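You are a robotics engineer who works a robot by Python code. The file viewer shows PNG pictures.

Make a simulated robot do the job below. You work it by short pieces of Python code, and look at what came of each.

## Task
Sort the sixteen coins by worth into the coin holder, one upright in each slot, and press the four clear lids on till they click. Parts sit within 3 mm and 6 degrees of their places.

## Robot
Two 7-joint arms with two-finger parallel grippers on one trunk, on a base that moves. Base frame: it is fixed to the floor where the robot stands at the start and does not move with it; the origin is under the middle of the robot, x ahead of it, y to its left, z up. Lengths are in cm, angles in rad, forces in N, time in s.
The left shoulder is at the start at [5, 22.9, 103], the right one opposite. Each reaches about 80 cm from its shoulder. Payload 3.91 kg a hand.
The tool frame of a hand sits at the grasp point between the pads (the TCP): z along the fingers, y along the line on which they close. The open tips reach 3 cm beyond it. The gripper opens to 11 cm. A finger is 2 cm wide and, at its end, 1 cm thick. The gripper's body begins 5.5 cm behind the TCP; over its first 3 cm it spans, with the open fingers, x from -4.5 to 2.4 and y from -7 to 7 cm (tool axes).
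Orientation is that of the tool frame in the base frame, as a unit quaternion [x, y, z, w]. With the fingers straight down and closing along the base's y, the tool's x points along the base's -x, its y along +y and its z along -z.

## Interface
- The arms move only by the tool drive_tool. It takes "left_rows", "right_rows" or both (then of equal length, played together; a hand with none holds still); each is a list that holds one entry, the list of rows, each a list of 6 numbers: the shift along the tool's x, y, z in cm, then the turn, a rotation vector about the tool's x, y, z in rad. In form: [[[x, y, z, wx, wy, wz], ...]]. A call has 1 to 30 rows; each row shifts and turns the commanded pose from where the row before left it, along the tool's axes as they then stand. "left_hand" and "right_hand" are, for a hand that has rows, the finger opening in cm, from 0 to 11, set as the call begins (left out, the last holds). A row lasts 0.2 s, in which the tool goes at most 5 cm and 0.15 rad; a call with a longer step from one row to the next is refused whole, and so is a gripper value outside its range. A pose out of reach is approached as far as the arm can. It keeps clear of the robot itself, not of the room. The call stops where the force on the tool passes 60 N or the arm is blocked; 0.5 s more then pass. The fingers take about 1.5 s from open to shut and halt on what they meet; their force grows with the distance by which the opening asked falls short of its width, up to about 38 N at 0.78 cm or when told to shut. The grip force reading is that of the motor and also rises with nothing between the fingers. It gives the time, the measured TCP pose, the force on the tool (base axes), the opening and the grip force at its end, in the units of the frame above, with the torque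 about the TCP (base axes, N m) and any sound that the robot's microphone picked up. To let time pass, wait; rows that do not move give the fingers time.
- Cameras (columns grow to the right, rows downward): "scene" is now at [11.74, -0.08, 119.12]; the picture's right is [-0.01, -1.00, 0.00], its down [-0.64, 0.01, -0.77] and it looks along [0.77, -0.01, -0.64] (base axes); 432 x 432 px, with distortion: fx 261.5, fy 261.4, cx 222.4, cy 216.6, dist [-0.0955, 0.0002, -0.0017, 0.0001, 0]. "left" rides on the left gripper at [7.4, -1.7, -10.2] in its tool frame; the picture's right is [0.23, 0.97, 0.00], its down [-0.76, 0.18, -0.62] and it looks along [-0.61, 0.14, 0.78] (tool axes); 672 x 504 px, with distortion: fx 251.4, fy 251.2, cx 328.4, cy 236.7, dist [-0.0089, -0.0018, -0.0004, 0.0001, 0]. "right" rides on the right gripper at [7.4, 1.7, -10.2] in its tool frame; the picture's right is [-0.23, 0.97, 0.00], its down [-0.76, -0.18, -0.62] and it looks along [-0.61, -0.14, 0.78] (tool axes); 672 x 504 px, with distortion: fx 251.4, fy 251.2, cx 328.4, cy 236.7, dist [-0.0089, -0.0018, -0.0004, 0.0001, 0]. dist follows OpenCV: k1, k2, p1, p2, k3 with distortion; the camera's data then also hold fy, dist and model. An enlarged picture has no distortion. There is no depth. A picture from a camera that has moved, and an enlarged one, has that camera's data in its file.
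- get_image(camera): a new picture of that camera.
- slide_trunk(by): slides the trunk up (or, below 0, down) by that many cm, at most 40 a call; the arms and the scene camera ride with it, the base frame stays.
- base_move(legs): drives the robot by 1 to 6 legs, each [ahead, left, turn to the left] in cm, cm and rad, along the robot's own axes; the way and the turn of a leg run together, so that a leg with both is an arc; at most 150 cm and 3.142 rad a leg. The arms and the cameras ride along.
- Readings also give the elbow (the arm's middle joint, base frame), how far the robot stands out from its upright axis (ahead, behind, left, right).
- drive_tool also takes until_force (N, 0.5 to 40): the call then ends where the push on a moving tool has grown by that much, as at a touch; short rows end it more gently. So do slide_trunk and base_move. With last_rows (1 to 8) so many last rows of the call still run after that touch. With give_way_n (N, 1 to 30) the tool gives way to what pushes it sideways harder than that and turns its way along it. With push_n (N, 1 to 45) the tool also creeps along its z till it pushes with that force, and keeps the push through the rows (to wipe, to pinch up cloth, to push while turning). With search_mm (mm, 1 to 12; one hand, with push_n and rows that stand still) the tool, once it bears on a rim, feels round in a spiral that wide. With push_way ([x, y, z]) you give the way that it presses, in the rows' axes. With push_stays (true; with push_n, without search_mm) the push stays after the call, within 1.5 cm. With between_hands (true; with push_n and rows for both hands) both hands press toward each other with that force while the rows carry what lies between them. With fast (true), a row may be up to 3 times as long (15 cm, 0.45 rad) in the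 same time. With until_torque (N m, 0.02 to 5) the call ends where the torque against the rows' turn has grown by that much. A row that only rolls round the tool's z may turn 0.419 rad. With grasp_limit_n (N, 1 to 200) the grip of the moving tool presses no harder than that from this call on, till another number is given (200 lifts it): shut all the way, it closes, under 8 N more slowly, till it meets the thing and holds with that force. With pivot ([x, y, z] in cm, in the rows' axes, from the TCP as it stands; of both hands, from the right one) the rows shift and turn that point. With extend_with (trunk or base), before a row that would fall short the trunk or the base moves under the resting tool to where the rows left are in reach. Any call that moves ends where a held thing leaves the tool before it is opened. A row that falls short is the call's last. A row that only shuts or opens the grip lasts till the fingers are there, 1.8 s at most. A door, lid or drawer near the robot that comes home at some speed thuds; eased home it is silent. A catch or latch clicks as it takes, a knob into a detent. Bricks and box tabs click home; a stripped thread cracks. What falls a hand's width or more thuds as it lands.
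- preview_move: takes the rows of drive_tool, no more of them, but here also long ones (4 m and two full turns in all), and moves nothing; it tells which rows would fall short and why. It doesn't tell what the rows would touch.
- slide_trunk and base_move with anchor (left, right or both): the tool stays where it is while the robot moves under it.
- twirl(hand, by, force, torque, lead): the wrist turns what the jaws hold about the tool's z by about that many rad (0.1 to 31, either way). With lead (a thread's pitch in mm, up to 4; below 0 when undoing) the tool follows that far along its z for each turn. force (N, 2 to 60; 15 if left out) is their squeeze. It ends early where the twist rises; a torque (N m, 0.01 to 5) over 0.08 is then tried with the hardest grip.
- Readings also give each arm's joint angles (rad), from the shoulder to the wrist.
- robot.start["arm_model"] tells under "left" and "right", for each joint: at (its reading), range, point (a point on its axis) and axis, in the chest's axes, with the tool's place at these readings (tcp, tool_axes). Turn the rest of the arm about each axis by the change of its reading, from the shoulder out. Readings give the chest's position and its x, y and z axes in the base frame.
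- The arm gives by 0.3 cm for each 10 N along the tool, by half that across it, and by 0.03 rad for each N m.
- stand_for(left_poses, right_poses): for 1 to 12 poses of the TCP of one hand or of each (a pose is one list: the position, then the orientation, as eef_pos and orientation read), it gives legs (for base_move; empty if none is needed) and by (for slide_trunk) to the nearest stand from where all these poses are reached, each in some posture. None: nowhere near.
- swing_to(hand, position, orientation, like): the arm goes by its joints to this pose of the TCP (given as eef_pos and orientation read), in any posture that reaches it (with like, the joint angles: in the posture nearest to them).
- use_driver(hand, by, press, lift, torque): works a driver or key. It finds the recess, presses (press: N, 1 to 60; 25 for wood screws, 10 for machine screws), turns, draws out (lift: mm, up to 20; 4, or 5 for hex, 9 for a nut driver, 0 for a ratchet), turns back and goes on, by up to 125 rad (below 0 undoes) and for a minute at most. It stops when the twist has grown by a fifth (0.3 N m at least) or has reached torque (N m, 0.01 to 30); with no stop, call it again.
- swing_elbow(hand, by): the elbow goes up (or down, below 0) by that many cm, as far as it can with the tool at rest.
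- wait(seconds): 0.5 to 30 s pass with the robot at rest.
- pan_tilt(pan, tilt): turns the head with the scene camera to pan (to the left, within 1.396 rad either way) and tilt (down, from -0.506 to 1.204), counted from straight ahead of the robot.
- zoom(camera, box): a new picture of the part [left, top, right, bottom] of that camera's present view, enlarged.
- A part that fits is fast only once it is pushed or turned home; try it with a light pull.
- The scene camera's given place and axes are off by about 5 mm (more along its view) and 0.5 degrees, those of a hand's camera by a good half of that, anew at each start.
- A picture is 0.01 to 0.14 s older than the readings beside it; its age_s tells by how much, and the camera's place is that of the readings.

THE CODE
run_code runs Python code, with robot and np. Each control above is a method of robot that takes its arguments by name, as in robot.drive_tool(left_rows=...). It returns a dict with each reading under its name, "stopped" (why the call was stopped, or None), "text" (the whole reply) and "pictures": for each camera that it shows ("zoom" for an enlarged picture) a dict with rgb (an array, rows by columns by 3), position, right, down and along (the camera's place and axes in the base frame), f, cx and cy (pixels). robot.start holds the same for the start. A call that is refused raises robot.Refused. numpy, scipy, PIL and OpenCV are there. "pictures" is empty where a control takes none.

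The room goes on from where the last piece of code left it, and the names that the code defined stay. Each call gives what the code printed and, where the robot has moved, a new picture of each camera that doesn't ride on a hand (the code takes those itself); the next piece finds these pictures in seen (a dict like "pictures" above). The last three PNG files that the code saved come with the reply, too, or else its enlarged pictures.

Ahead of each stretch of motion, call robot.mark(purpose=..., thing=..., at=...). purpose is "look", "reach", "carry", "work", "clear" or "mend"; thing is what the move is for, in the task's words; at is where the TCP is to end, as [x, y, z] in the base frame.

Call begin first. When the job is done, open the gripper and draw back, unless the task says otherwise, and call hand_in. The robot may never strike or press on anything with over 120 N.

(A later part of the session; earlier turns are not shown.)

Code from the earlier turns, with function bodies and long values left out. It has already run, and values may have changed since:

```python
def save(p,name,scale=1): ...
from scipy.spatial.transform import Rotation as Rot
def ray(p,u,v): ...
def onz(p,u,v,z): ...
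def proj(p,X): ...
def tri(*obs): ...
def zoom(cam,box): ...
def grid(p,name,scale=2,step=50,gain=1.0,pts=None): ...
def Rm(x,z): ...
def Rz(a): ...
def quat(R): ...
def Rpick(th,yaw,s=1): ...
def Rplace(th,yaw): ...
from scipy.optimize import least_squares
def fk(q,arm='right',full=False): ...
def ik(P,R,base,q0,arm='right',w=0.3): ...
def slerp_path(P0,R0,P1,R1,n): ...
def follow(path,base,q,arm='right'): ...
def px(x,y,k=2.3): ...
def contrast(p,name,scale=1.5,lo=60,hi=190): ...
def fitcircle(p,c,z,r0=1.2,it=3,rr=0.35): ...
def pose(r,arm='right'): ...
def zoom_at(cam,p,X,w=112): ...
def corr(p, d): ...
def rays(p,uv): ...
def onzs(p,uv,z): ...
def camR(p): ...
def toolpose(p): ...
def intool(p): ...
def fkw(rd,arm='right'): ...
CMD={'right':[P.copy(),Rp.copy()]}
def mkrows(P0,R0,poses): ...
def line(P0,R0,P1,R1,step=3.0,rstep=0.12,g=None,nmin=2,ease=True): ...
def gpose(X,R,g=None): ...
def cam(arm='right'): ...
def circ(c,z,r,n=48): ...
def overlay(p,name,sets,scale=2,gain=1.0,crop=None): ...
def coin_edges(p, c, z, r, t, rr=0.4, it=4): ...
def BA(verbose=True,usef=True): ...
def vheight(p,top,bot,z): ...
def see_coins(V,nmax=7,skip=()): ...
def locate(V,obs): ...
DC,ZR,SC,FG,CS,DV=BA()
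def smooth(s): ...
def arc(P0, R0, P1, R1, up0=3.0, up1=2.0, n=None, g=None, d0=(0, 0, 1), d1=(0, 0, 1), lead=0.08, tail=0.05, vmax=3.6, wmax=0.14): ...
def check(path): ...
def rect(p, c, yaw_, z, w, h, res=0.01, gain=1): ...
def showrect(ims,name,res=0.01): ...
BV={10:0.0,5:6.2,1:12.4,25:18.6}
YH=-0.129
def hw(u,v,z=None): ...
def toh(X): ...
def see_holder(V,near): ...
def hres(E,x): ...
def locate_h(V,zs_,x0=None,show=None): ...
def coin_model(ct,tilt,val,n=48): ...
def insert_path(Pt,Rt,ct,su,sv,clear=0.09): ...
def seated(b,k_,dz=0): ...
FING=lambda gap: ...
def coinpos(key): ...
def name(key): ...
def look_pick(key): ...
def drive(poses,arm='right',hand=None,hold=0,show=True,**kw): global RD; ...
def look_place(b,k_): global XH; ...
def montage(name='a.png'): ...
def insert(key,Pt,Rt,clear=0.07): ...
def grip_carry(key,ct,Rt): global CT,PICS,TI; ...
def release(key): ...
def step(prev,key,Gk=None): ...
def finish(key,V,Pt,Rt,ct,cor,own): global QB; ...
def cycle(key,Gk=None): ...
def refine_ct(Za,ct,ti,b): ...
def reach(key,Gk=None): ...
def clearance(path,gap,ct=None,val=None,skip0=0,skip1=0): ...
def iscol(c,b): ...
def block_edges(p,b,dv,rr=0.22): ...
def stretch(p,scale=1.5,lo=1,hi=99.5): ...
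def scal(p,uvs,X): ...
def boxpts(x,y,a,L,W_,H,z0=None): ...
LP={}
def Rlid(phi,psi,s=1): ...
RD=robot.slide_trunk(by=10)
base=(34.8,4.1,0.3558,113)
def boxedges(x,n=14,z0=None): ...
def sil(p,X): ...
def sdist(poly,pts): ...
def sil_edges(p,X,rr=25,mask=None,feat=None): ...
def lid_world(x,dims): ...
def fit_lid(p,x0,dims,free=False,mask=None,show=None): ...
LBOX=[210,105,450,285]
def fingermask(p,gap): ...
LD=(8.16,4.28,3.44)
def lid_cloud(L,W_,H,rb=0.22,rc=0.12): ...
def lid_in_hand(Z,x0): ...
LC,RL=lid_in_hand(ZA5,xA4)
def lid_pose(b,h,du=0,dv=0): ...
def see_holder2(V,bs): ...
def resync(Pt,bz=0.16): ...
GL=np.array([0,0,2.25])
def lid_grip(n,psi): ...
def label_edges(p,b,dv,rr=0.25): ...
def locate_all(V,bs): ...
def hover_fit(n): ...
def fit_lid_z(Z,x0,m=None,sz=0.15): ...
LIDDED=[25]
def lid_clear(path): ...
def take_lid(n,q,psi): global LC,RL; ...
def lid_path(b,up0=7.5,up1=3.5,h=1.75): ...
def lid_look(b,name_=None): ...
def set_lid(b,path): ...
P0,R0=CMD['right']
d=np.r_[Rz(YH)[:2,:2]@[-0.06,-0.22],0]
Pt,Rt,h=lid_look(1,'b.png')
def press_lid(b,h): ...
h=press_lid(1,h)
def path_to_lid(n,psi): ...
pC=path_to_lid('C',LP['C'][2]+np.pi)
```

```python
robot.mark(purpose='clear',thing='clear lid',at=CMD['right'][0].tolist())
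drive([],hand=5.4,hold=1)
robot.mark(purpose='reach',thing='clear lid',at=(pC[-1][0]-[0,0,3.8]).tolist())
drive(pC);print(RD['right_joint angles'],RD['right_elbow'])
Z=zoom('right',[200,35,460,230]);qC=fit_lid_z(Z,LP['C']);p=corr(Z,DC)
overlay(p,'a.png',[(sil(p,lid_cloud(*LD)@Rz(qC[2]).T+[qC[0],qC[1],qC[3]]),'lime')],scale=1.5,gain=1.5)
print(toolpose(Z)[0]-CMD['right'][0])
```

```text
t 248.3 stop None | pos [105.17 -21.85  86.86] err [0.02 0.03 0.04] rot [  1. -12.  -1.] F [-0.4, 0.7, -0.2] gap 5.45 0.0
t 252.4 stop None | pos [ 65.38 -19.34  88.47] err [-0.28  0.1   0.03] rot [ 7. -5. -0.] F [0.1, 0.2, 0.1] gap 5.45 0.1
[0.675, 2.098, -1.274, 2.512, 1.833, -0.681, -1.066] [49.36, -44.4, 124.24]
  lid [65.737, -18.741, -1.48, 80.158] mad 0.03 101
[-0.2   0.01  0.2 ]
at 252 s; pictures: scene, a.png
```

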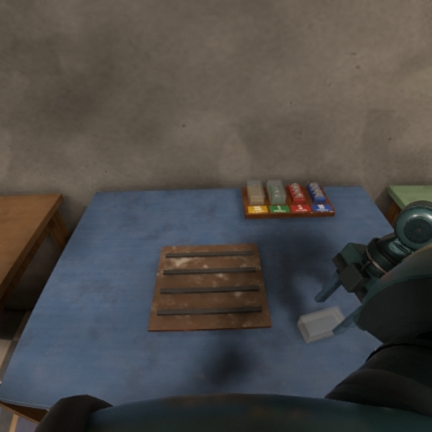

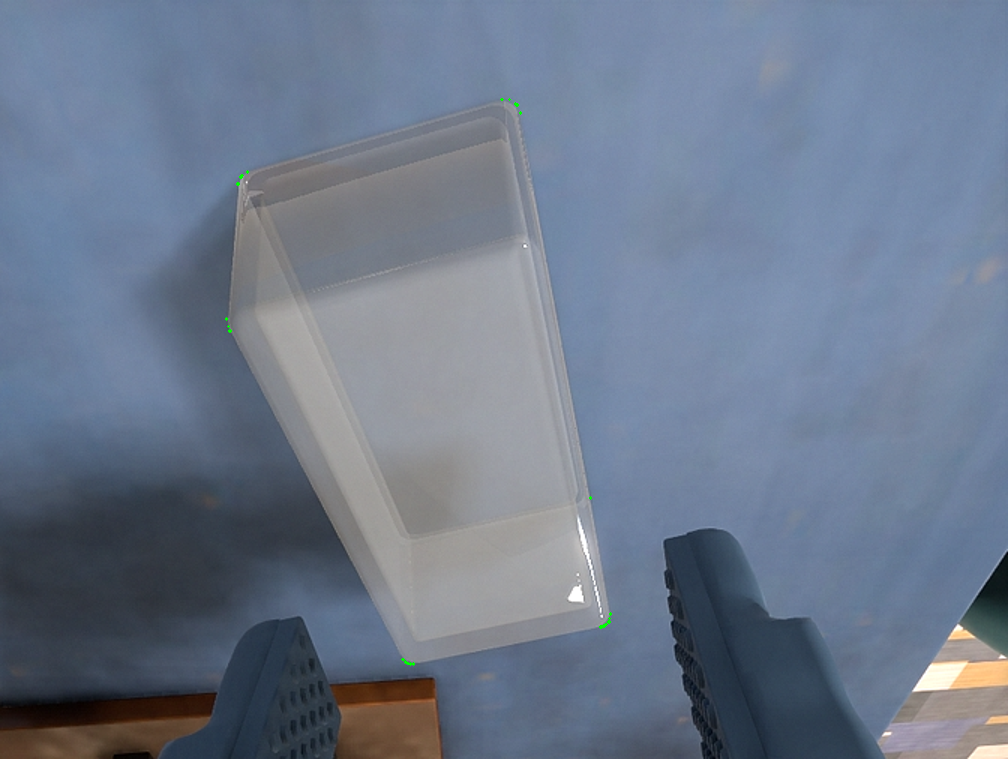

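```python
def take_lid(n,q,psi,bias):
    global LC,RL
    LP[n][:3]=q[:3];tg=lid_grip(n,psi)
    robot.mark(purpose='reach',thing='clear lid',at=tg[0].tolist())
    drive(line(*CMD['right'],tg[0]-bias,tg[1],step=1.5,g=GL),hand=6.2);assert RD['stopped'] is None
    drive([],hand=0,hold=1,grasp_limit_n=25);assert 4.1<RD['right_finger_gap']<4.35
    Z=zoom('right',LBOX);LC,RL=lid_in_hand(Z,q)
    p=corr(intool(Z),DC);overlay(p,'a.png',[(sil(p,lid_cloud(*LD)@RL.T+LC),'lime')],scale=1.5,gain=1.5)
take_lid('C',qC,qC[2]+np.pi,np.array([-0.1,0.05,0.2]))
LBIAS=np.array([-0.15,-0.02,0.18])
def lid_path(b,up0=7.5,up1=3.5,h=1.8,d0=(0,0,1)):
    tg=lid_pose(b,h,du=-0.04);tg=(tg[0]-LBIAS,tg[1])
    path=arc(*CMD['right'],*tg,up0=up0,up1=up1,g=LC,d0=d0,lead=0.1,tail=0.14)
    print(len(path),'clear',lid_clear([(P+LBIAS,R) for P,R in path]),robot.preview_move(right_rows=[mkrows(*CMD['right'],path)])['text'])
    return path
path=lid_path(5,up0=5,up1=4,d0=(0.6,-0.1,1));print(np.array([P+R@LC for P,R in path]))
```

```text
t 253.8 stop None | pos [ 65.82 -19.46  84.64] err [-0.1   0.21  0.2 ] rot [-4. -6.  2.] F [0.6, 0.9, 0.6] gap 6.21 0.1
t 255.0 stop None | pos [ 65.83 -19.48  84.63] err [-0.09  0.19  0.19] rot [-4. -6.  2.] F [0.2, -0.5, -0.7] gap 4.22 22.4
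  lid [65.556, -18.708, -1.478, 80.037] mad 0.05 rim in tool [1.14 0.03 4.64] rot vs nominal [ 5.47 -3.66 -0.79]
17 clear 0.55 every row is in reach
[[ 66.44 -19.02  80.63]
 [ 68.01 -19.33  82.11]
 [ 70.59 -19.9   83.62]
 [ 73.3  -20.51  84.73]
 [ 76.14 -21.17  85.62]
 [ 79.03 -21.84  86.35]
 [ 81.96 -22.53  86.96]
 [ 84.84 -23.21  87.44]
 [ 87.75 -23.91  87.84]
 [ 90.78 -24.63  88.14]
 [ 93.67 -25.32  88.33]
 [ 96.48 -25.99  88.39]
 [ 99.21 -26.65  88.28]
 [101.73 -27.25  87.96]
 [104.06 -27.81  87.19]
 [105.24 -28.1   85.82]
 [105.32 -28.12  85.16]]
at 255 s; pictures: scene, a.png
```

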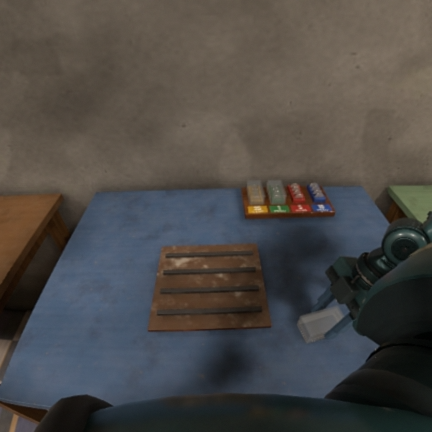

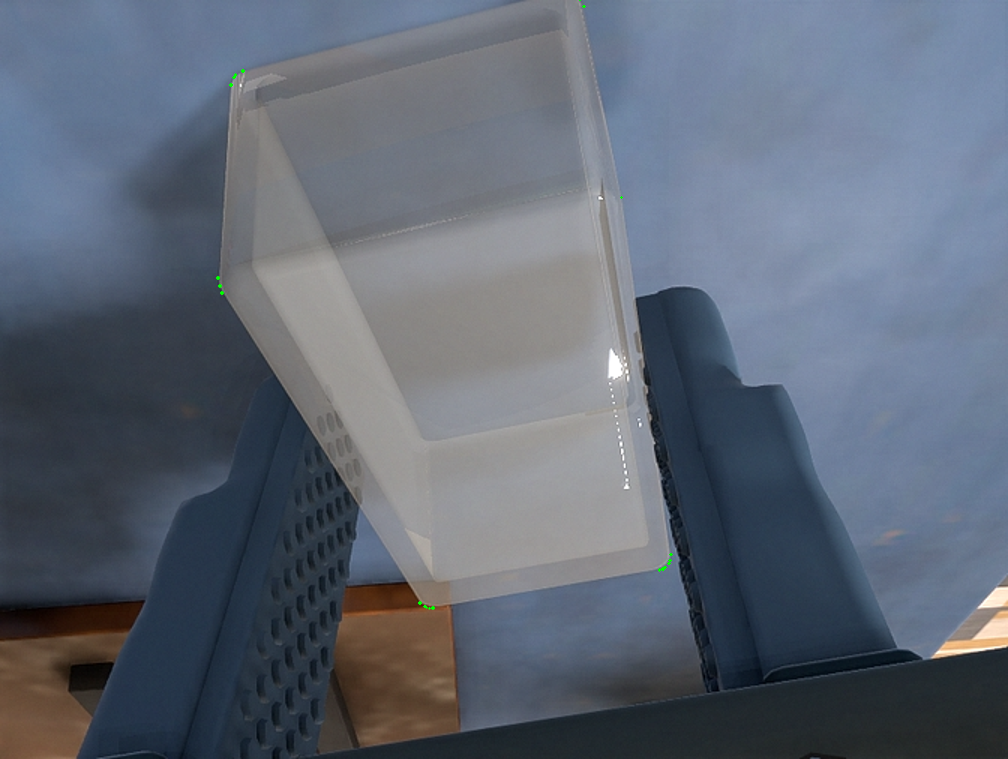

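```python
def set_lid(b,path):
    robot.mark(purpose='carry',thing='clear lid',at=lid_pose(b,-1.15)[0].tolist())
    drive(path);assert RD['stopped'] is None;print(RD['right_joint angles'])
    Pt,Rt,h=lid_look(b,'a.png');assert abs(h[:2]).max()<0.45
    P0,R0=CMD['right'];e=Pt-P0;pred=0.2*e+0.8*LBIAS
    hp=toh(P0+pred+Rt@LC)[0]-[0,BV[b],0]
    d=np.r_[Rz(YH)[:2,:2]@([-0.04,0.01]-hp[:2]),0];D=hp[2]+1.1;print('  shift',d,D)
    drive([(P0+d*min(1,(i+1)/2)-[0,0,D*s],R0) for i,s in enumerate([0.12,0.28,0.42,0.53,0.63,0.73,0.83,0.92,1.0])],until_force=6)
    return lid_look(b,'b.png')
Pt,Rt,h=set_lid(5,path)
```

```text
t 258.7 stop None | pos [104.51 -28.05  89.99] err [-0.07 -0.02  0.12] rot [ 5. -0. -1.] F [0.3, 0.7, 0.2] gap 4.22 22.3
[0.915, 1.114, -0.754, 1.279, 1.047, -1.34, 0.529]
  fit [(73, 0.008), (30, 0.001), (20, 0.005), (13, 0.007)] [-1.54  0.71 -0.23 -0.35 -1.94  1.58]
  true-cmd [-0.13 -0.09  0.15] rim-block [-0.   -0.04  1.77] rot [ 5.93 -1.54 -1.75]
  shift [-0.01 -0.    0.  ] 2.8957901301608957
t 261.0 stop None | pos [104.52 -27.99  87.36] err [-0.05  0.04  0.38] rot [ 5. -0. -1.] F [-0.9, -0.2, 0.0] gap 4.22 21.7
  fit [(44, 0.006), (30, 0.003), (28, 0.003), (18, 0.005), (12, 0.003)] [-0.52 -0.85  0.09  0.64 -0.96  1.02]
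  true-cmd [-0.13 -0.02  0.27] rim-block [-0.02  0.02 -1.  ] rot [ 6.09 -1.9  -1.8 ]
at 261 s; pictures: scene, a.png, b.png
```

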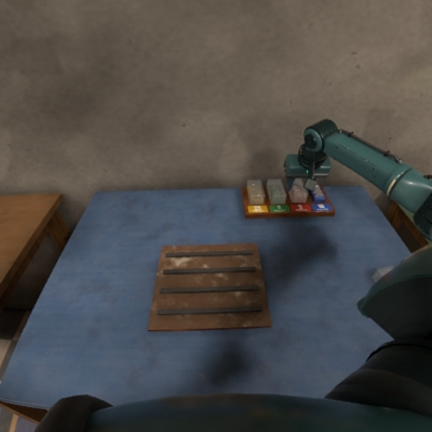

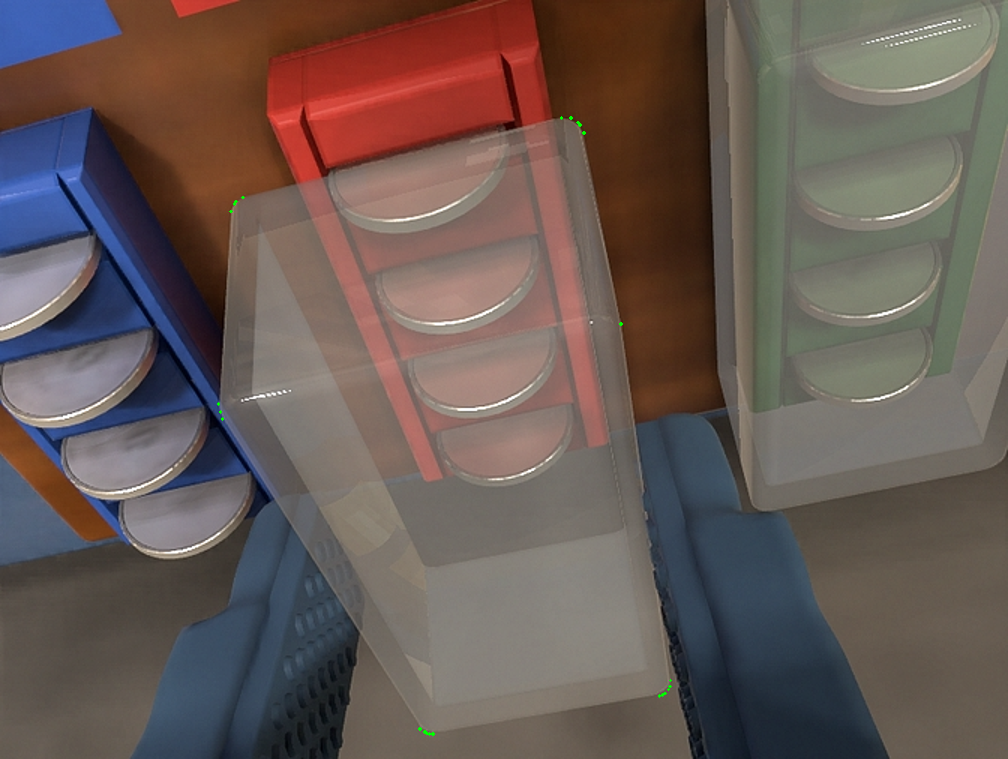

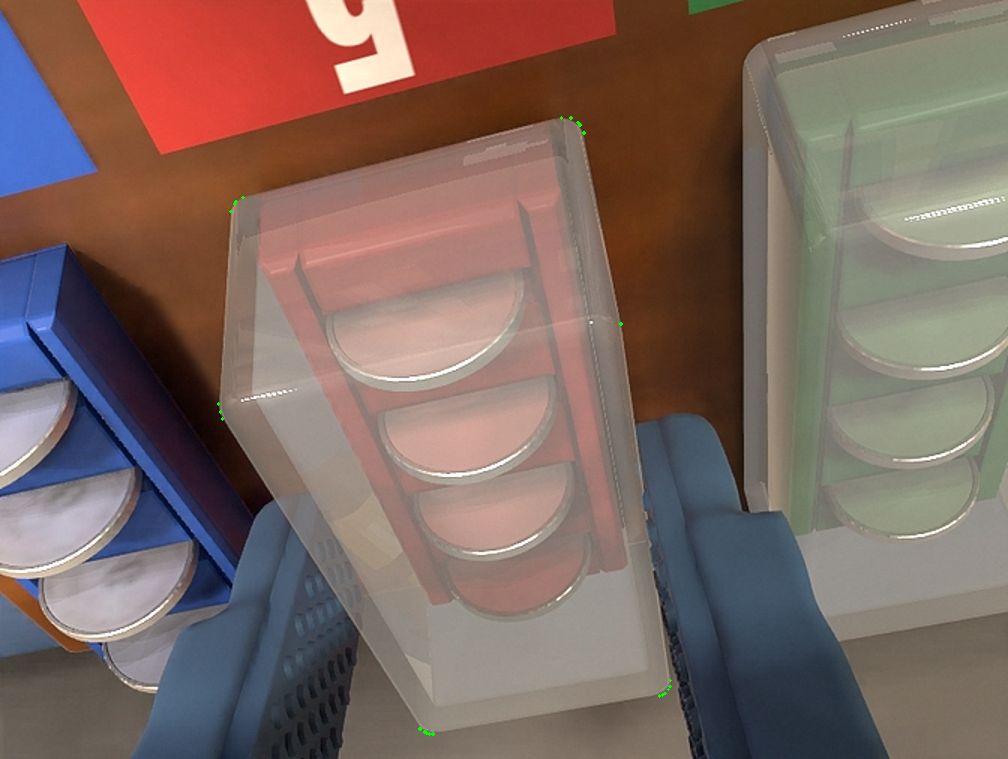

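```python
h=press_lid(5,h)
LIDDED.append(5)
pD=path_to_lid('D',LP['D'][2]+np.pi)
```

```text
t 262.8 stop None | pos [104.5  -27.85  86.89] err [-0.07  0.18  1.39] rot [ 4. -6. -0.] F [-0.6, -0.3, 14.1] gap 4.22 22.1
   ['heard: snap']
  fit [(36, 0.007), (30, 0.002), (29, 0.002), (18, 0.003), (12, 0.003)] [-0.01 -0.35 -1.26  0.28 -0.69  1.38]
  true-cmd [-0.18 -0.02  1.37] rim-block [-0.06  0.02 -1.37] rot [ 5.62 -6.74 -1.32]
t 264.4 stop None | pos [104.43 -27.99  87.21] err [-0.14  0.04  0.31] rot [ 7. -3. -0.] F [-0.5, 0.3, 0.4] gap 4.22 22.5
   ['heard: pop']
  fit [(38, 0.007), (30, 0.003), (29, 0.001), (18, 0.003), (12, 0.007)] [ 0.04 -1.55  0.61  0.53 -0.92  2.57]
  true-cmd [-0.2  -0.01  0.37] rim-block [-0.1   0.02 -0.97] rot [ 5.65 -1.89 -2.95]
D 15 (15, np.float64(91.7)) every row is in reach
(array([ 0.72,  2.23, -1.68,  2.28,  0.89, -0.31,  0.91]), np.float64(0.006506830813710251), np.float64(0.17937815994273354), array([0.87, 1.4 , 0.95, 1.13, 0.8 , 0.97, 0.8 ]))
at 264 s; pictures: scene, b.png
```

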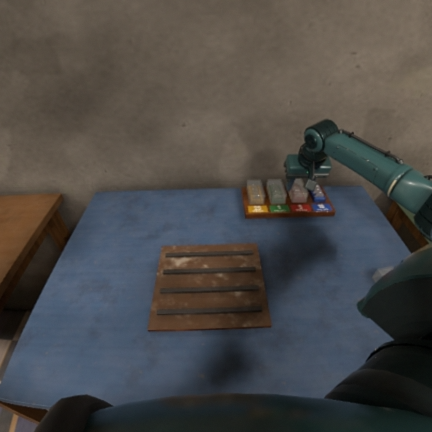

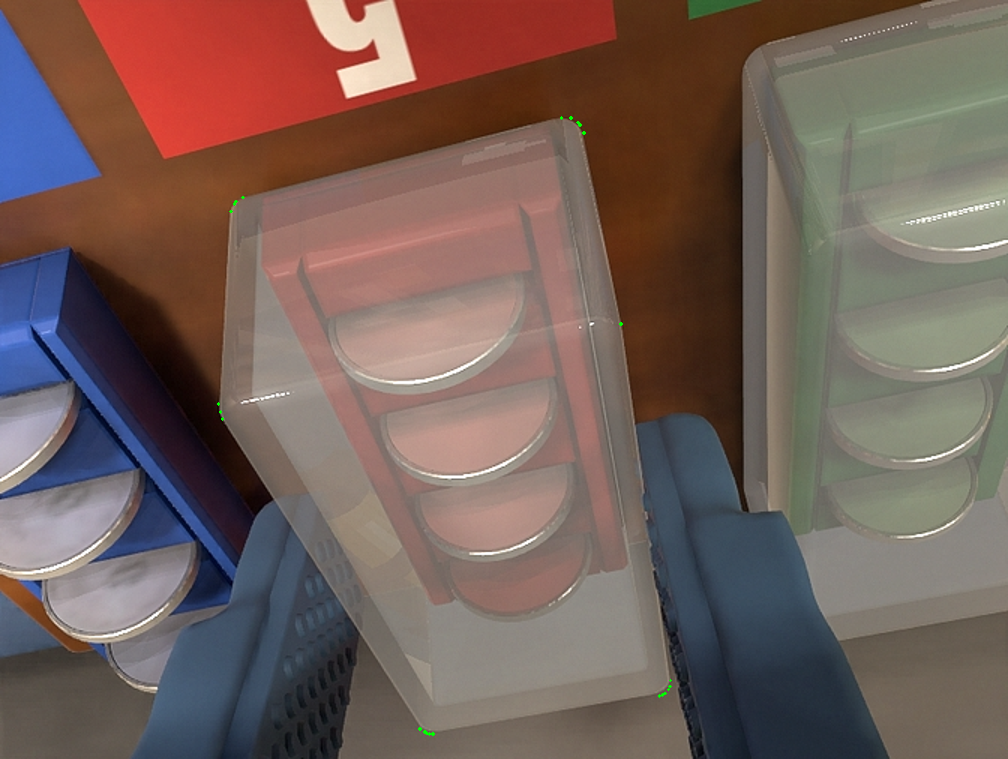

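```python
LIDDED.remove(5)
P0,R0=CMD['right']
robot.mark(purpose='mend',thing='clear lid',at=(P0-[0,0,0.4]).tolist())
d=np.r_[Rz(YH)[:2,:2]@[0.04,0],0]
drive([(P0+d+[0,0,z],R0) for z in (0.4,0.75,0.75,0.4,0.0,-0.3,-0.5,-0.7,-0.9,-1.1,-1.3,-1.5,-1.6)],hold=2,until_force=24)
snap='snap' in str(RD.get('heard'));Pt,Rt,h=lid_look(5)
assert snap and RD['stopped'] is None and h[2]<-1.3
def pull_check(b):
    P0,R0=CMD['right'];up=RD['right_force'][2]/14.6+0.08;print('up',up)
    robot.mark(purpose='work',thing='clear lid',at=pose(RD)[0].tolist())
    drive([(P0+[0,0,up*a],R0) for a in(0.4,0.7,0.88,0.96,1)],hold=3)
    return lid_look(b,'b.png')
Pt,Rt,h=pull_check(5)
```

```text
t 267.6 stop None | pos [104.59 -27.82  86.97] err [-0.01  0.21  1.67] rot [ 3. -9. -3.] F [-8.3, -0.3, 18.1] gap 4.22 22.4
   ['heard: snap']
  fit [(34, 0.006), (30, 0.002), (29, 0.001), (18, 0.004), (12, 0.002)] [-0.39 -0.82 -0.77  0.52 -1.09  1.62]
  true-cmd [-0.22 -0.01  1.57] rim-block [-0.05  0.03 -1.37] rot [ 5.98 -7.54 -2.38]
up 1.3197260273972604
t 269.3 stop None | pos [104.59 -27.82  86.97] err [-0.01  0.21  0.35] rot [ 3. -9. -3.] F [1.9, 1.2, 0.2] gap 4.22 22.8
  fit [(34, 0.006), (30, 0.002), (29, 0.002), (18, 0.006), (12, 0.003)] [-0.33 -0.82 -0.79  0.42 -1.16  1.59]
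  true-cmd [-0.22 -0.01  0.25] rim-block [-0.05  0.02 -1.37] rot [ 6.05 -7.52 -2.25]
at 269 s; pictures: scene, b.png
```

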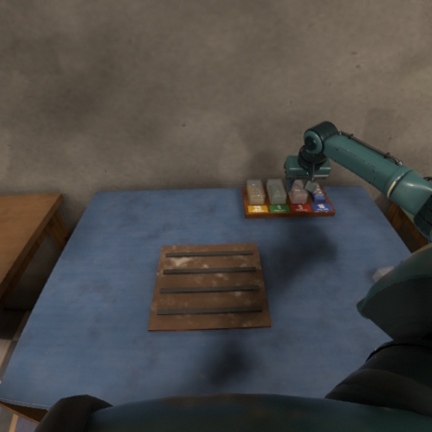

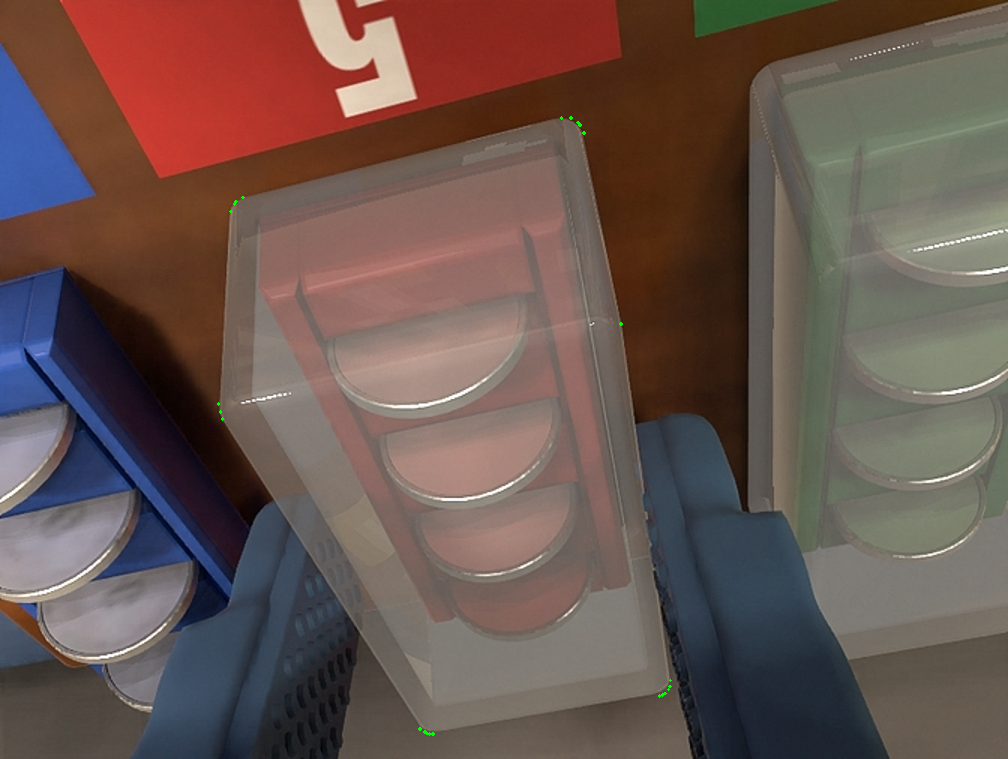

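```python
P0,R0=CMD['right']
drive([(P0+[0,0,0.08],R0),(P0+[0,0,0.16],R0)],hold=3)
Pt,Rt,h=lid_look(5,'b.png')
```

```text
t 270.4 stop None | pos [104.57 -27.83  86.97] err [-0.03  0.2   0.19] rot [ 3. -9. -3.] F [2.5, 2.5, -2.3] gap 4.22 22.3
  fit [(37, 0.006), (30, 0.002), (29, 0.002), (18, 0.005), (12, 0.002)] [-0.25 -0.79 -0.67  0.49 -1.09  1.69]
  true-cmd [-0.22 -0.01  0.09] rim-block [-0.05  0.02 -1.37] rot [ 6.28 -6.93 -2.03]
at 270 s; pictures: scene, b.png
```

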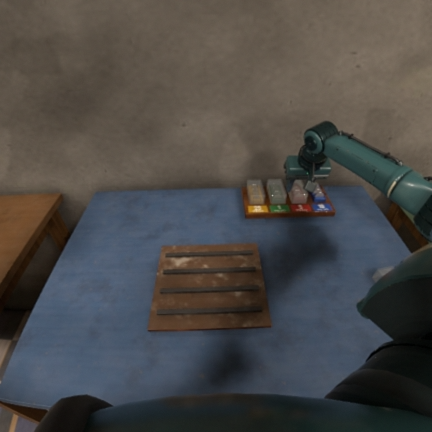

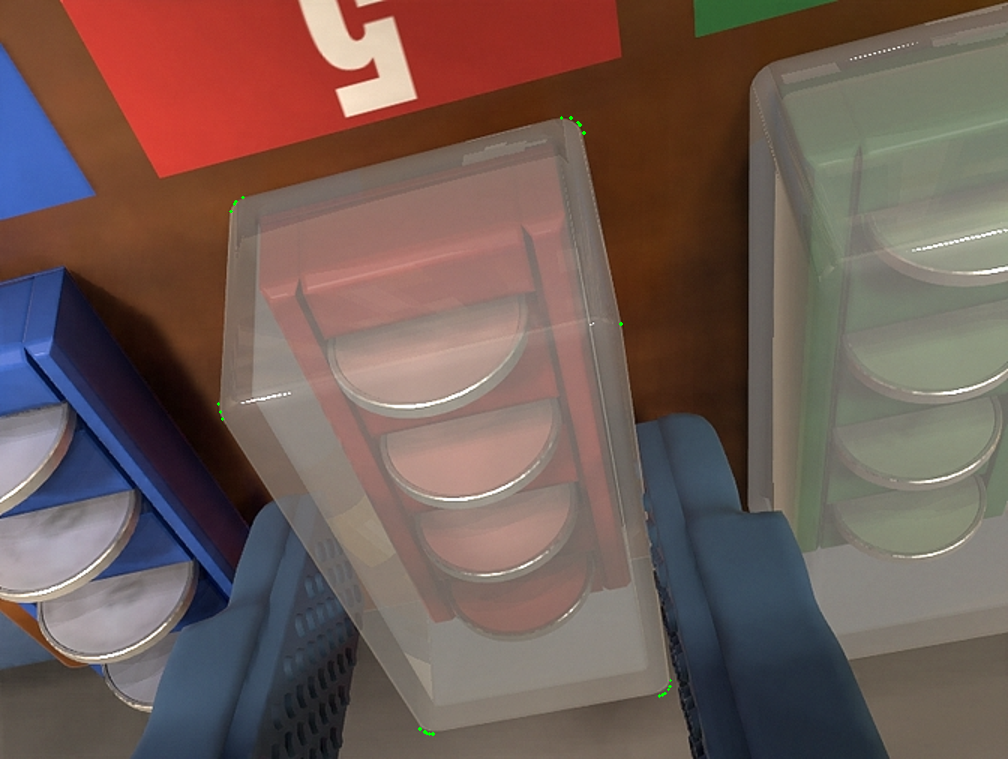

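```python
LIDDED.append(5)
pD=path_to_lid('D',LP['D'][2]+np.pi)
robot.mark(purpose='clear',thing='clear lid',at=CMD['right'][0].tolist())
drive([],hand=5.4,hold=1)
robot.mark(purpose='reach',thing='clear lid',at=(pD[-1][0]-[0,0,3.8]).tolist())
drive(pD);print(RD['right_joint angles'],RD['right_elbow'])
Z=zoom('right',[200,35,460,230]);qD=fit_lid_z(Z,LP['D']);p=corr(Z,DC)
overlay(p,'a.png',[(sil(p,lid_cloud(*LD)@Rz(qD[2]).T+[qD[0],qD[1],qD[3]]),'lime')],scale=1.5,gain=1.5)
print(toolpose(Z)[0]-CMD['right'][0])
```

```text
D 15 (15, np.float64(91.6)) every row is in reach
(array([ 0.72,  2.23, -1.68,  2.28,  0.89, -0.31,  0.91]), np.float64(0.006505614063902166), np.float64(0.1793937396138645), array([0.87, 1.4 , 0.95, 1.14, 0.8 , 0.96, 0.8 ]))
t 271.4 stop None | pos [104.57 -27.86  86.96] err [-0.03  0.17  0.18] rot [ 1. -8. -3.] F [0.2, 0.2, 0.2] gap 5.46 0.1
t 274.9 stop None | pos [ 69.41 -37.54  88.48] err [-0.27  0.26  0.04] rot [ 2. -6. -5.] F [-0.7, 0.6, -0.4] gap 5.46 0.1
[0.67, 2.384, -1.553, 2.346, 1.272, -0.309, 0.599] [42.86, -41.4, 129.38]
  lid [70.467, -37.968, -3.108, 80.081] mad 0.03 99
[-0.29 -0.    0.2 ]
at 275 s; pictures: scene, a.png
```

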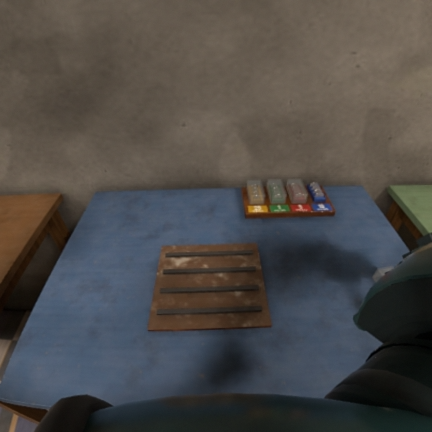

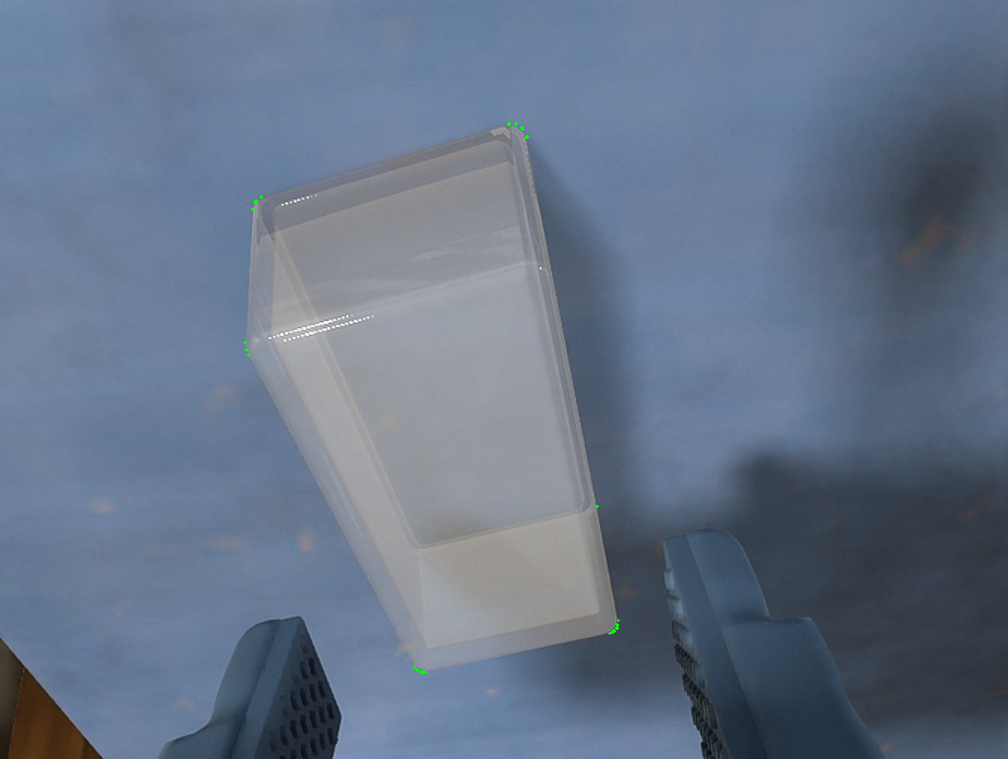

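```python
take_lid('D',qD,qD[2]+np.pi,np.array([-0.15,0.08,0.22]))
LBIAS=np.array([-0.15,-0.02,0.22])
path=lid_path(10,up0=5.5,up1=4,d0=(0.4,0,1),h=1.9);print(np.array([P+R@LC for P,R in path]))
```

```text
t 276.1 stop None | pos [ 69.46 -38.03  84.67] err [-0.28  0.05  0.25] rot [ 1. -4. -6.] F [0.1, 0.3, 0.9] gap 6.22 0.0
t 277.5 stop None | pos [ 69.41 -38.02  84.67] err [-0.33  0.06  0.25] rot [ 1. -4. -6.] F [-0.1, -0.1, 0.2] gap 4.23 22.3
  lid [70.488, -38.042, -3.116, 80.005] mad 0.39 rim in tool [0.83 0.   4.75] rot vs nominal [-1.09  3.64 -1.99]
13 clear 0.55 every row is in reach
[[ 71.31 -38.03  80.71]
 [ 72.77 -37.93  82.53]
 [ 75.71 -37.66  84.5 ]
 [ 79.03 -37.3   85.88]
 [ 82.35 -36.93  86.86]
 [ 85.86 -36.52  87.62]
 [ 89.33 -36.11  88.16]
 [ 92.88 -35.68  88.5 ]
 [ 96.4  -35.26  88.6 ]
 [ 99.9  -34.83  88.37]
 [103.25 -34.42  87.38]
 [104.44 -34.27  85.92]
 [104.52 -34.26  85.22]]
at 278 s; pictures: scene, a.png
```

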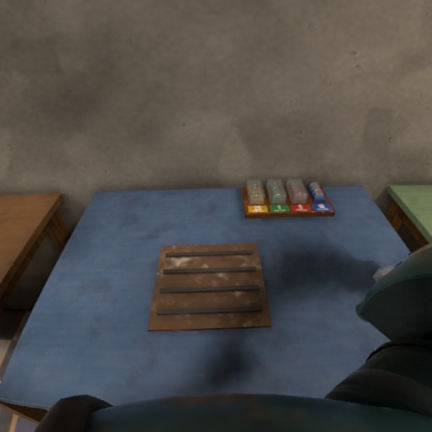

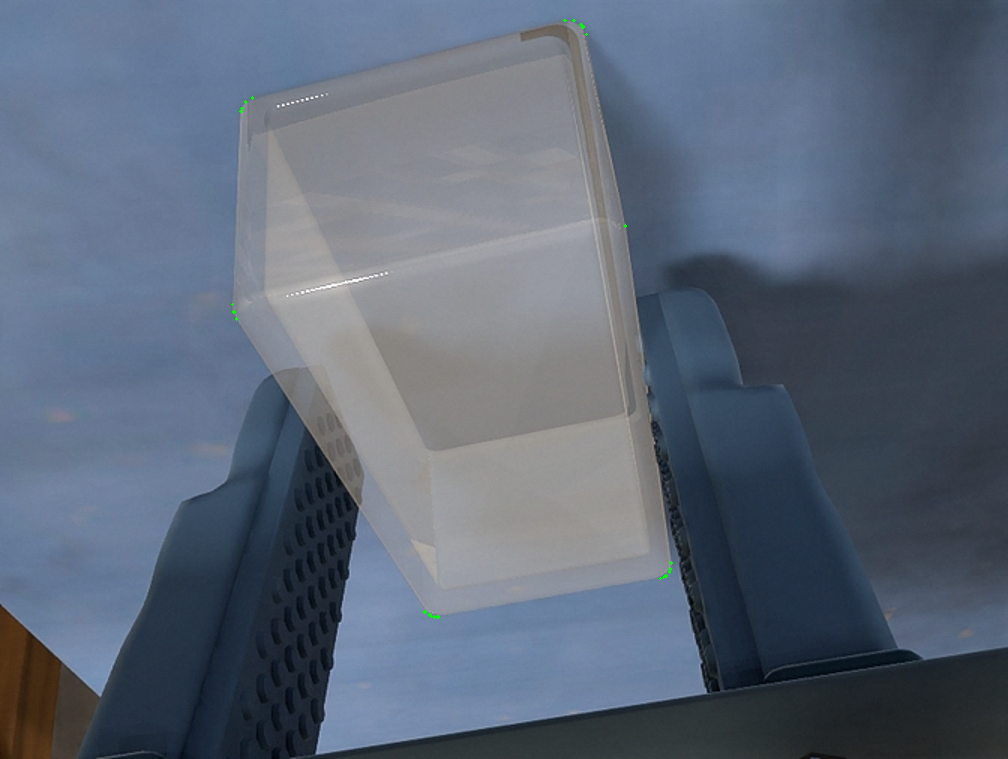

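```python
Z=zoom('right',LBOX);p=corr(intool(Z),DC);m=fingermask(p,4.2)
pts=sil_edges(p,lid_cloud(*LD)@RL.T+LC,8,m)
def f(x):
    R=RL@Rot.from_rotvec(x[3:]).as_matrix();r_=sdist(sil(p,lid_cloud(*LD)@R.T+LC+x[:3]),pts)
    return np.r_[np.sign(r_)*np.sqrt(np.log1p((r_/0.5)**2)),x[3:]/0.02]
s=least_squares(f,np.zeros(6),x_scale=[.1,.1,.1,.01,.01,.01]);print(s.x*[1,1,1,1e3,1e3,1e3],np.median(abs(s.fun[:-3]))*0.5)
print(RL.T@s.x[:3])
```

```text
[ 0.02 -0.01 -0.02 -3.94  5.05 -0.79] 0.14837458862716763
[-0.02 -0.01  0.01]
at 278 s; pictures: 872_zoom.png
```

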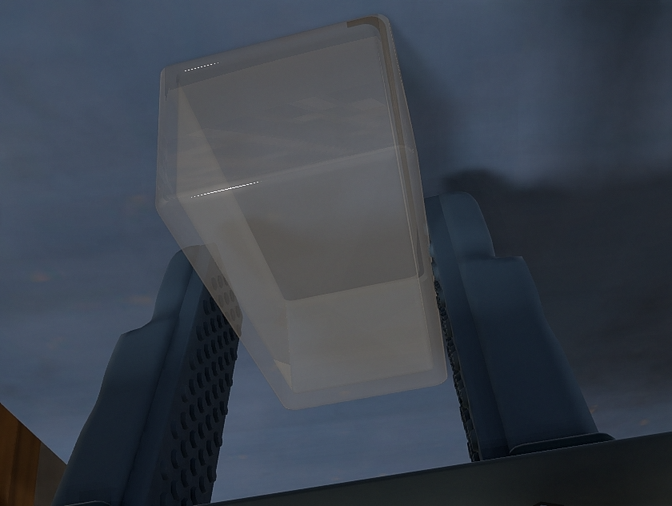

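```python
LC=LC+s.x[:3]*0.7
Pt,Rt,h=set_lid(10,path)
```

```text
t 280.6 stop None | pos [103.37 -34.27  90.21] err [-0.04 -0.14  0.3 ] rot [-2. -4.  0.] F [0.2, -0.5, -0.1] gap 4.24 22.1
[0.768, 1.204, -0.602, 1.251, 1.105, -1.292, 0.394]
  fit [(23, 0.003), (14, 0.008)] [-0.44 -0.81 -0.72  0.37 -0.59  0.58]
  true-cmd [-0.14 -0.13  0.3 ] rim-block [-0.   -0.11  1.99] rot [-0.14 -5.08 -0.29]
  shift [-0.01  0.04  0.  ] 3.030175661356742
t 282.7 stop None | pos [103.24 -33.99  87.15] err [-0.17  0.1   0.27] rot [ 1. -7.  3.] F [0.6, 0.8, -0.2] gap 4.24 22.5
  fit [(30, 0.003), (19, 0.003), (14, 0.004)] [-0.27 -0.36 -0.53  0.12 -0.93  1.27]
  true-cmd [-0.23 -0.08  0.28] rim-block [-0.12 -0.03 -1.05] rot [ 1.89 -5.37 -0.4 ]
at 283 s; pictures: scene, a.png, b.png
```

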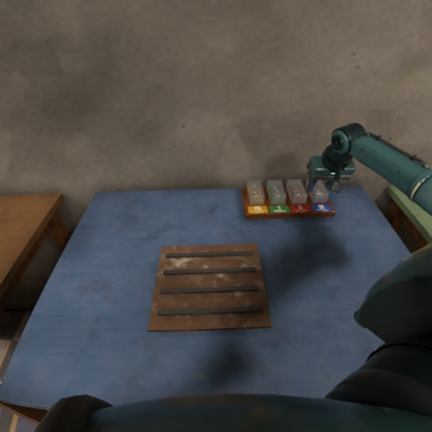

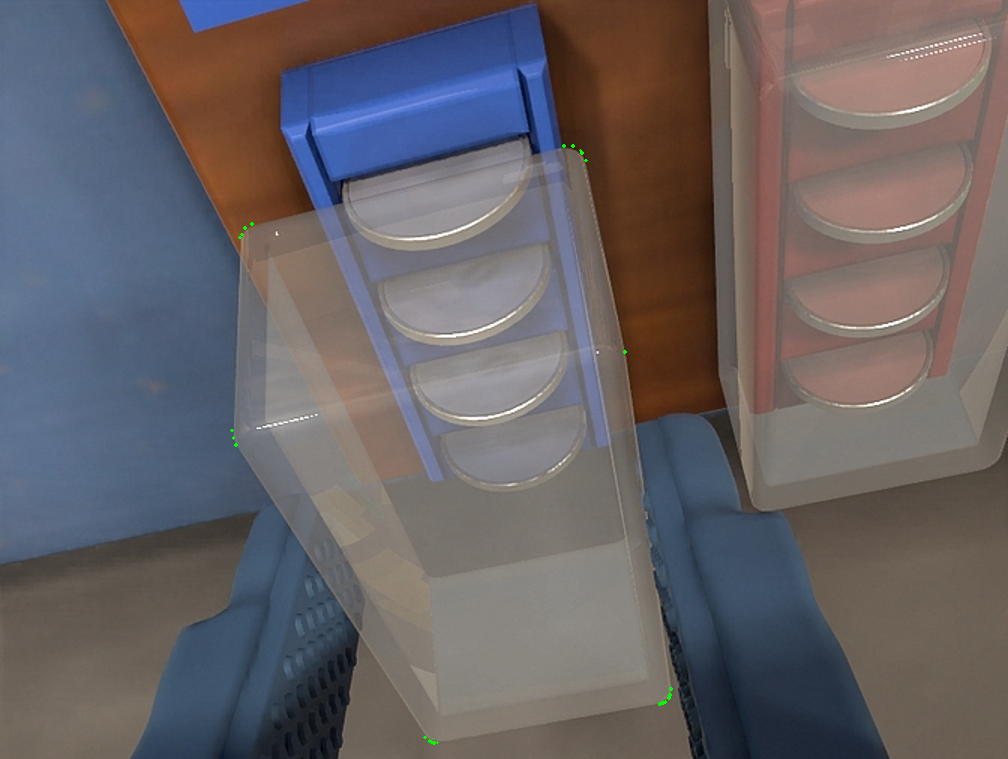

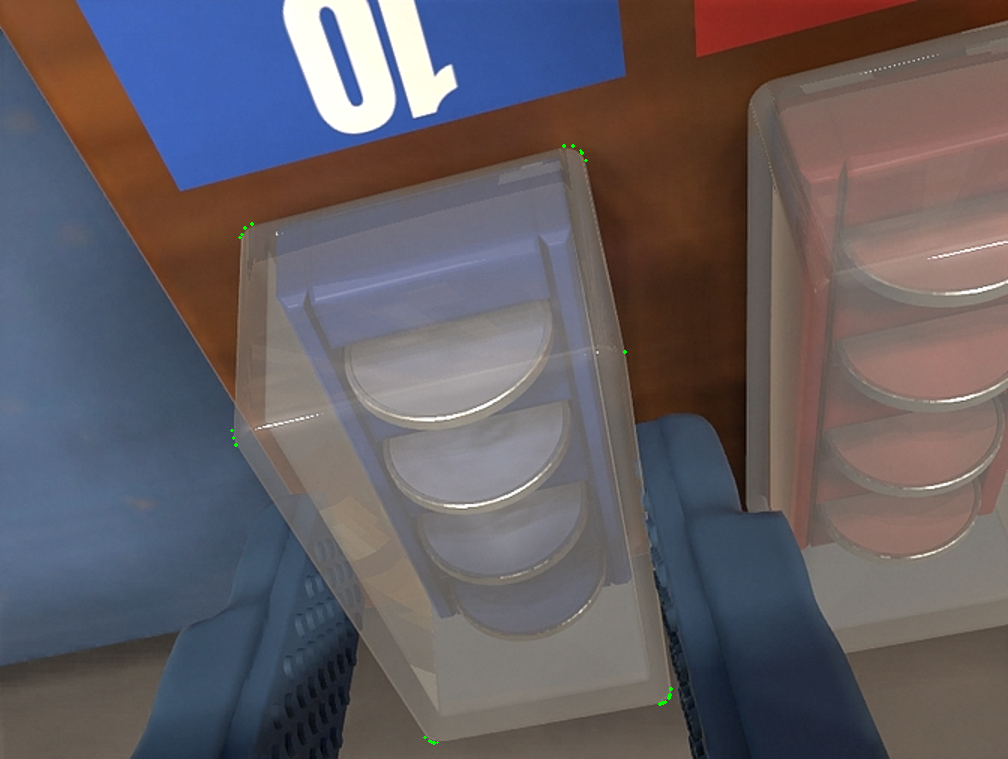

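```python
P0,R0=CMD['right'];bz=(Pt-P0)[2];D=(h[2]+1.38)+1.15;d=np.r_[Rz(YH)[:2,:2]@[0.03,0.02],0]
robot.mark(purpose='work',thing='clear lid',at=(P0-[0,0,h[2]+1.38-bz]).tolist())
drive([(P0+d-[0,0,z],R0) for z in np.linspace(0,D,9)[1:]],until_force=24)
snap='snap' in str(RD.get('heard'));Pt,Rt,h=lid_look(10)
assert snap and RD['stopped'] is None and h[2]<-1.3
P0,R0=CMD['right'];up=(Pt-P0)[2]-bz+0.14
drive([(P0+[0,0,up*a],R0) for a in(0.4,0.7,0.88,0.96,1)],hold=3)
Pt,Rt,h=lid_look(10,'b.png')
```

```text
t 284.6 stop None | pos [103.38 -34.15  86.79] err [-0.06 -0.07  1.38] rot [ 1. -9. -5.] F [-4.1, -0.6, 18.0] gap 4.24 22.1
   ['heard: snap']
  fit [(30, 0.006), (20, 0.003), (13, 0.013)] [-1.95 -1.03 -1.07  0.4  -1.38  1.17]
  true-cmd [-0.22 -0.05  1.43] rim-block [-0.06  0.02 -1.38] rot [ 2.6  -9.29 -1.81]
t 286.3 stop None | pos [103.39 -34.15  86.79] err [-0.05 -0.07  0.09] rot [ 1. -9. -5.] F [-1.3, 1.7, -2.8] gap 4.24 22.0
  fit [(30, 0.003), (20, 0.003), (13, 0.017)] [-2.   -1.07 -1.05  0.41 -1.35  1.14]
  true-cmd [-0.21 -0.05  0.14] rim-block [-0.05  0.02 -1.38] rot [ 2.49 -7.71 -1.61]
at 286 s; pictures: scene, b.png
```

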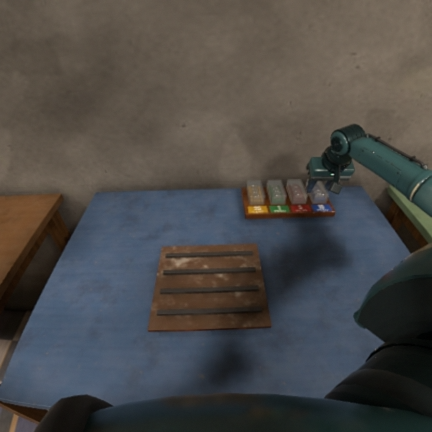

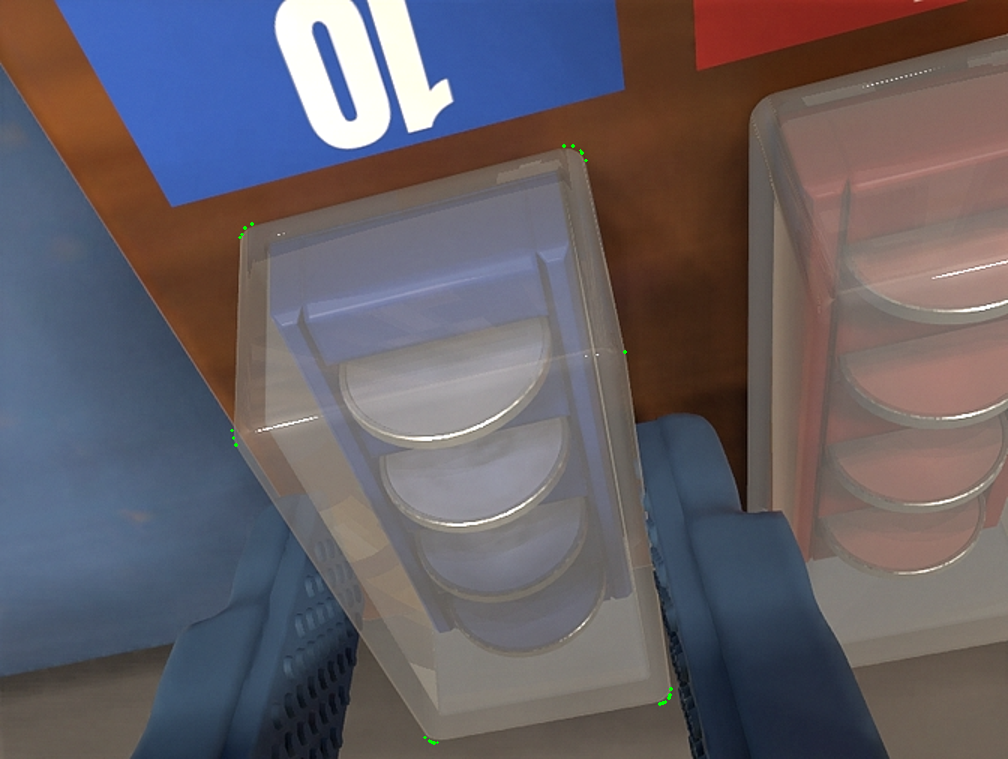

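```python
LIDDED.append(10)
P0,R0=CMD['right'];Pe=np.array([98.5,-27.0,99.0])
robot.mark(purpose='clear',thing='clear lid',at=Pe.tolist())
drive([],hand=5.4,hold=1)
pre=[(P0+[0,0,0.7],R0),(P0+[0,0,2.2],R0)]
path=pre+[(P0+np.array([0,0,2.2])+(Pe-P0-[0,0,2.2])*[a,a,z],R0) for a,z in((0.04,0.2),(0.2,0.43),(0.45,0.64),(0.72,0.83),(0.92,0.95),(1,1))]
drive(path)
VF=cam();Vc=corr(VF,DC);uv=proj(Vc,np.array([hw(u,v,z) for u in(-8,5) for v in(-3.5,22) for z in(82,85.6)]));print(uv.min(0),uv.max(0))
ZF=zoom('right',[*np.maximum(uv.min(0),0),*np.minimum(uv.max(0),[672,504])]);grid(ZF,'a.png',2,step=0,gain=1.4)
ZS=zoom('scene',[236,165,344,230]);grid(ZS,'b.png',2.5,step=0,gain=1.3)
```

```text
t 287.2 stop None | pos [103.33 -34.18  86.99] err [-0.11 -0.1   0.29] rot [ 1. -5. -3.] F [-0.2, -0.1, 0.2] gap 5.45 0.0
t 289.3 stop None | pos [ 98.38 -26.77  99.2 ] err [-0.12  0.23  0.2 ] rot [ 1. -5. -3.] F [-0.4, 0.2, 0.6] gap 5.45 0.1
[185.75 -21.73] [534.35 194.05]
at 289 s; pictures: scene, a.png, b.png
```

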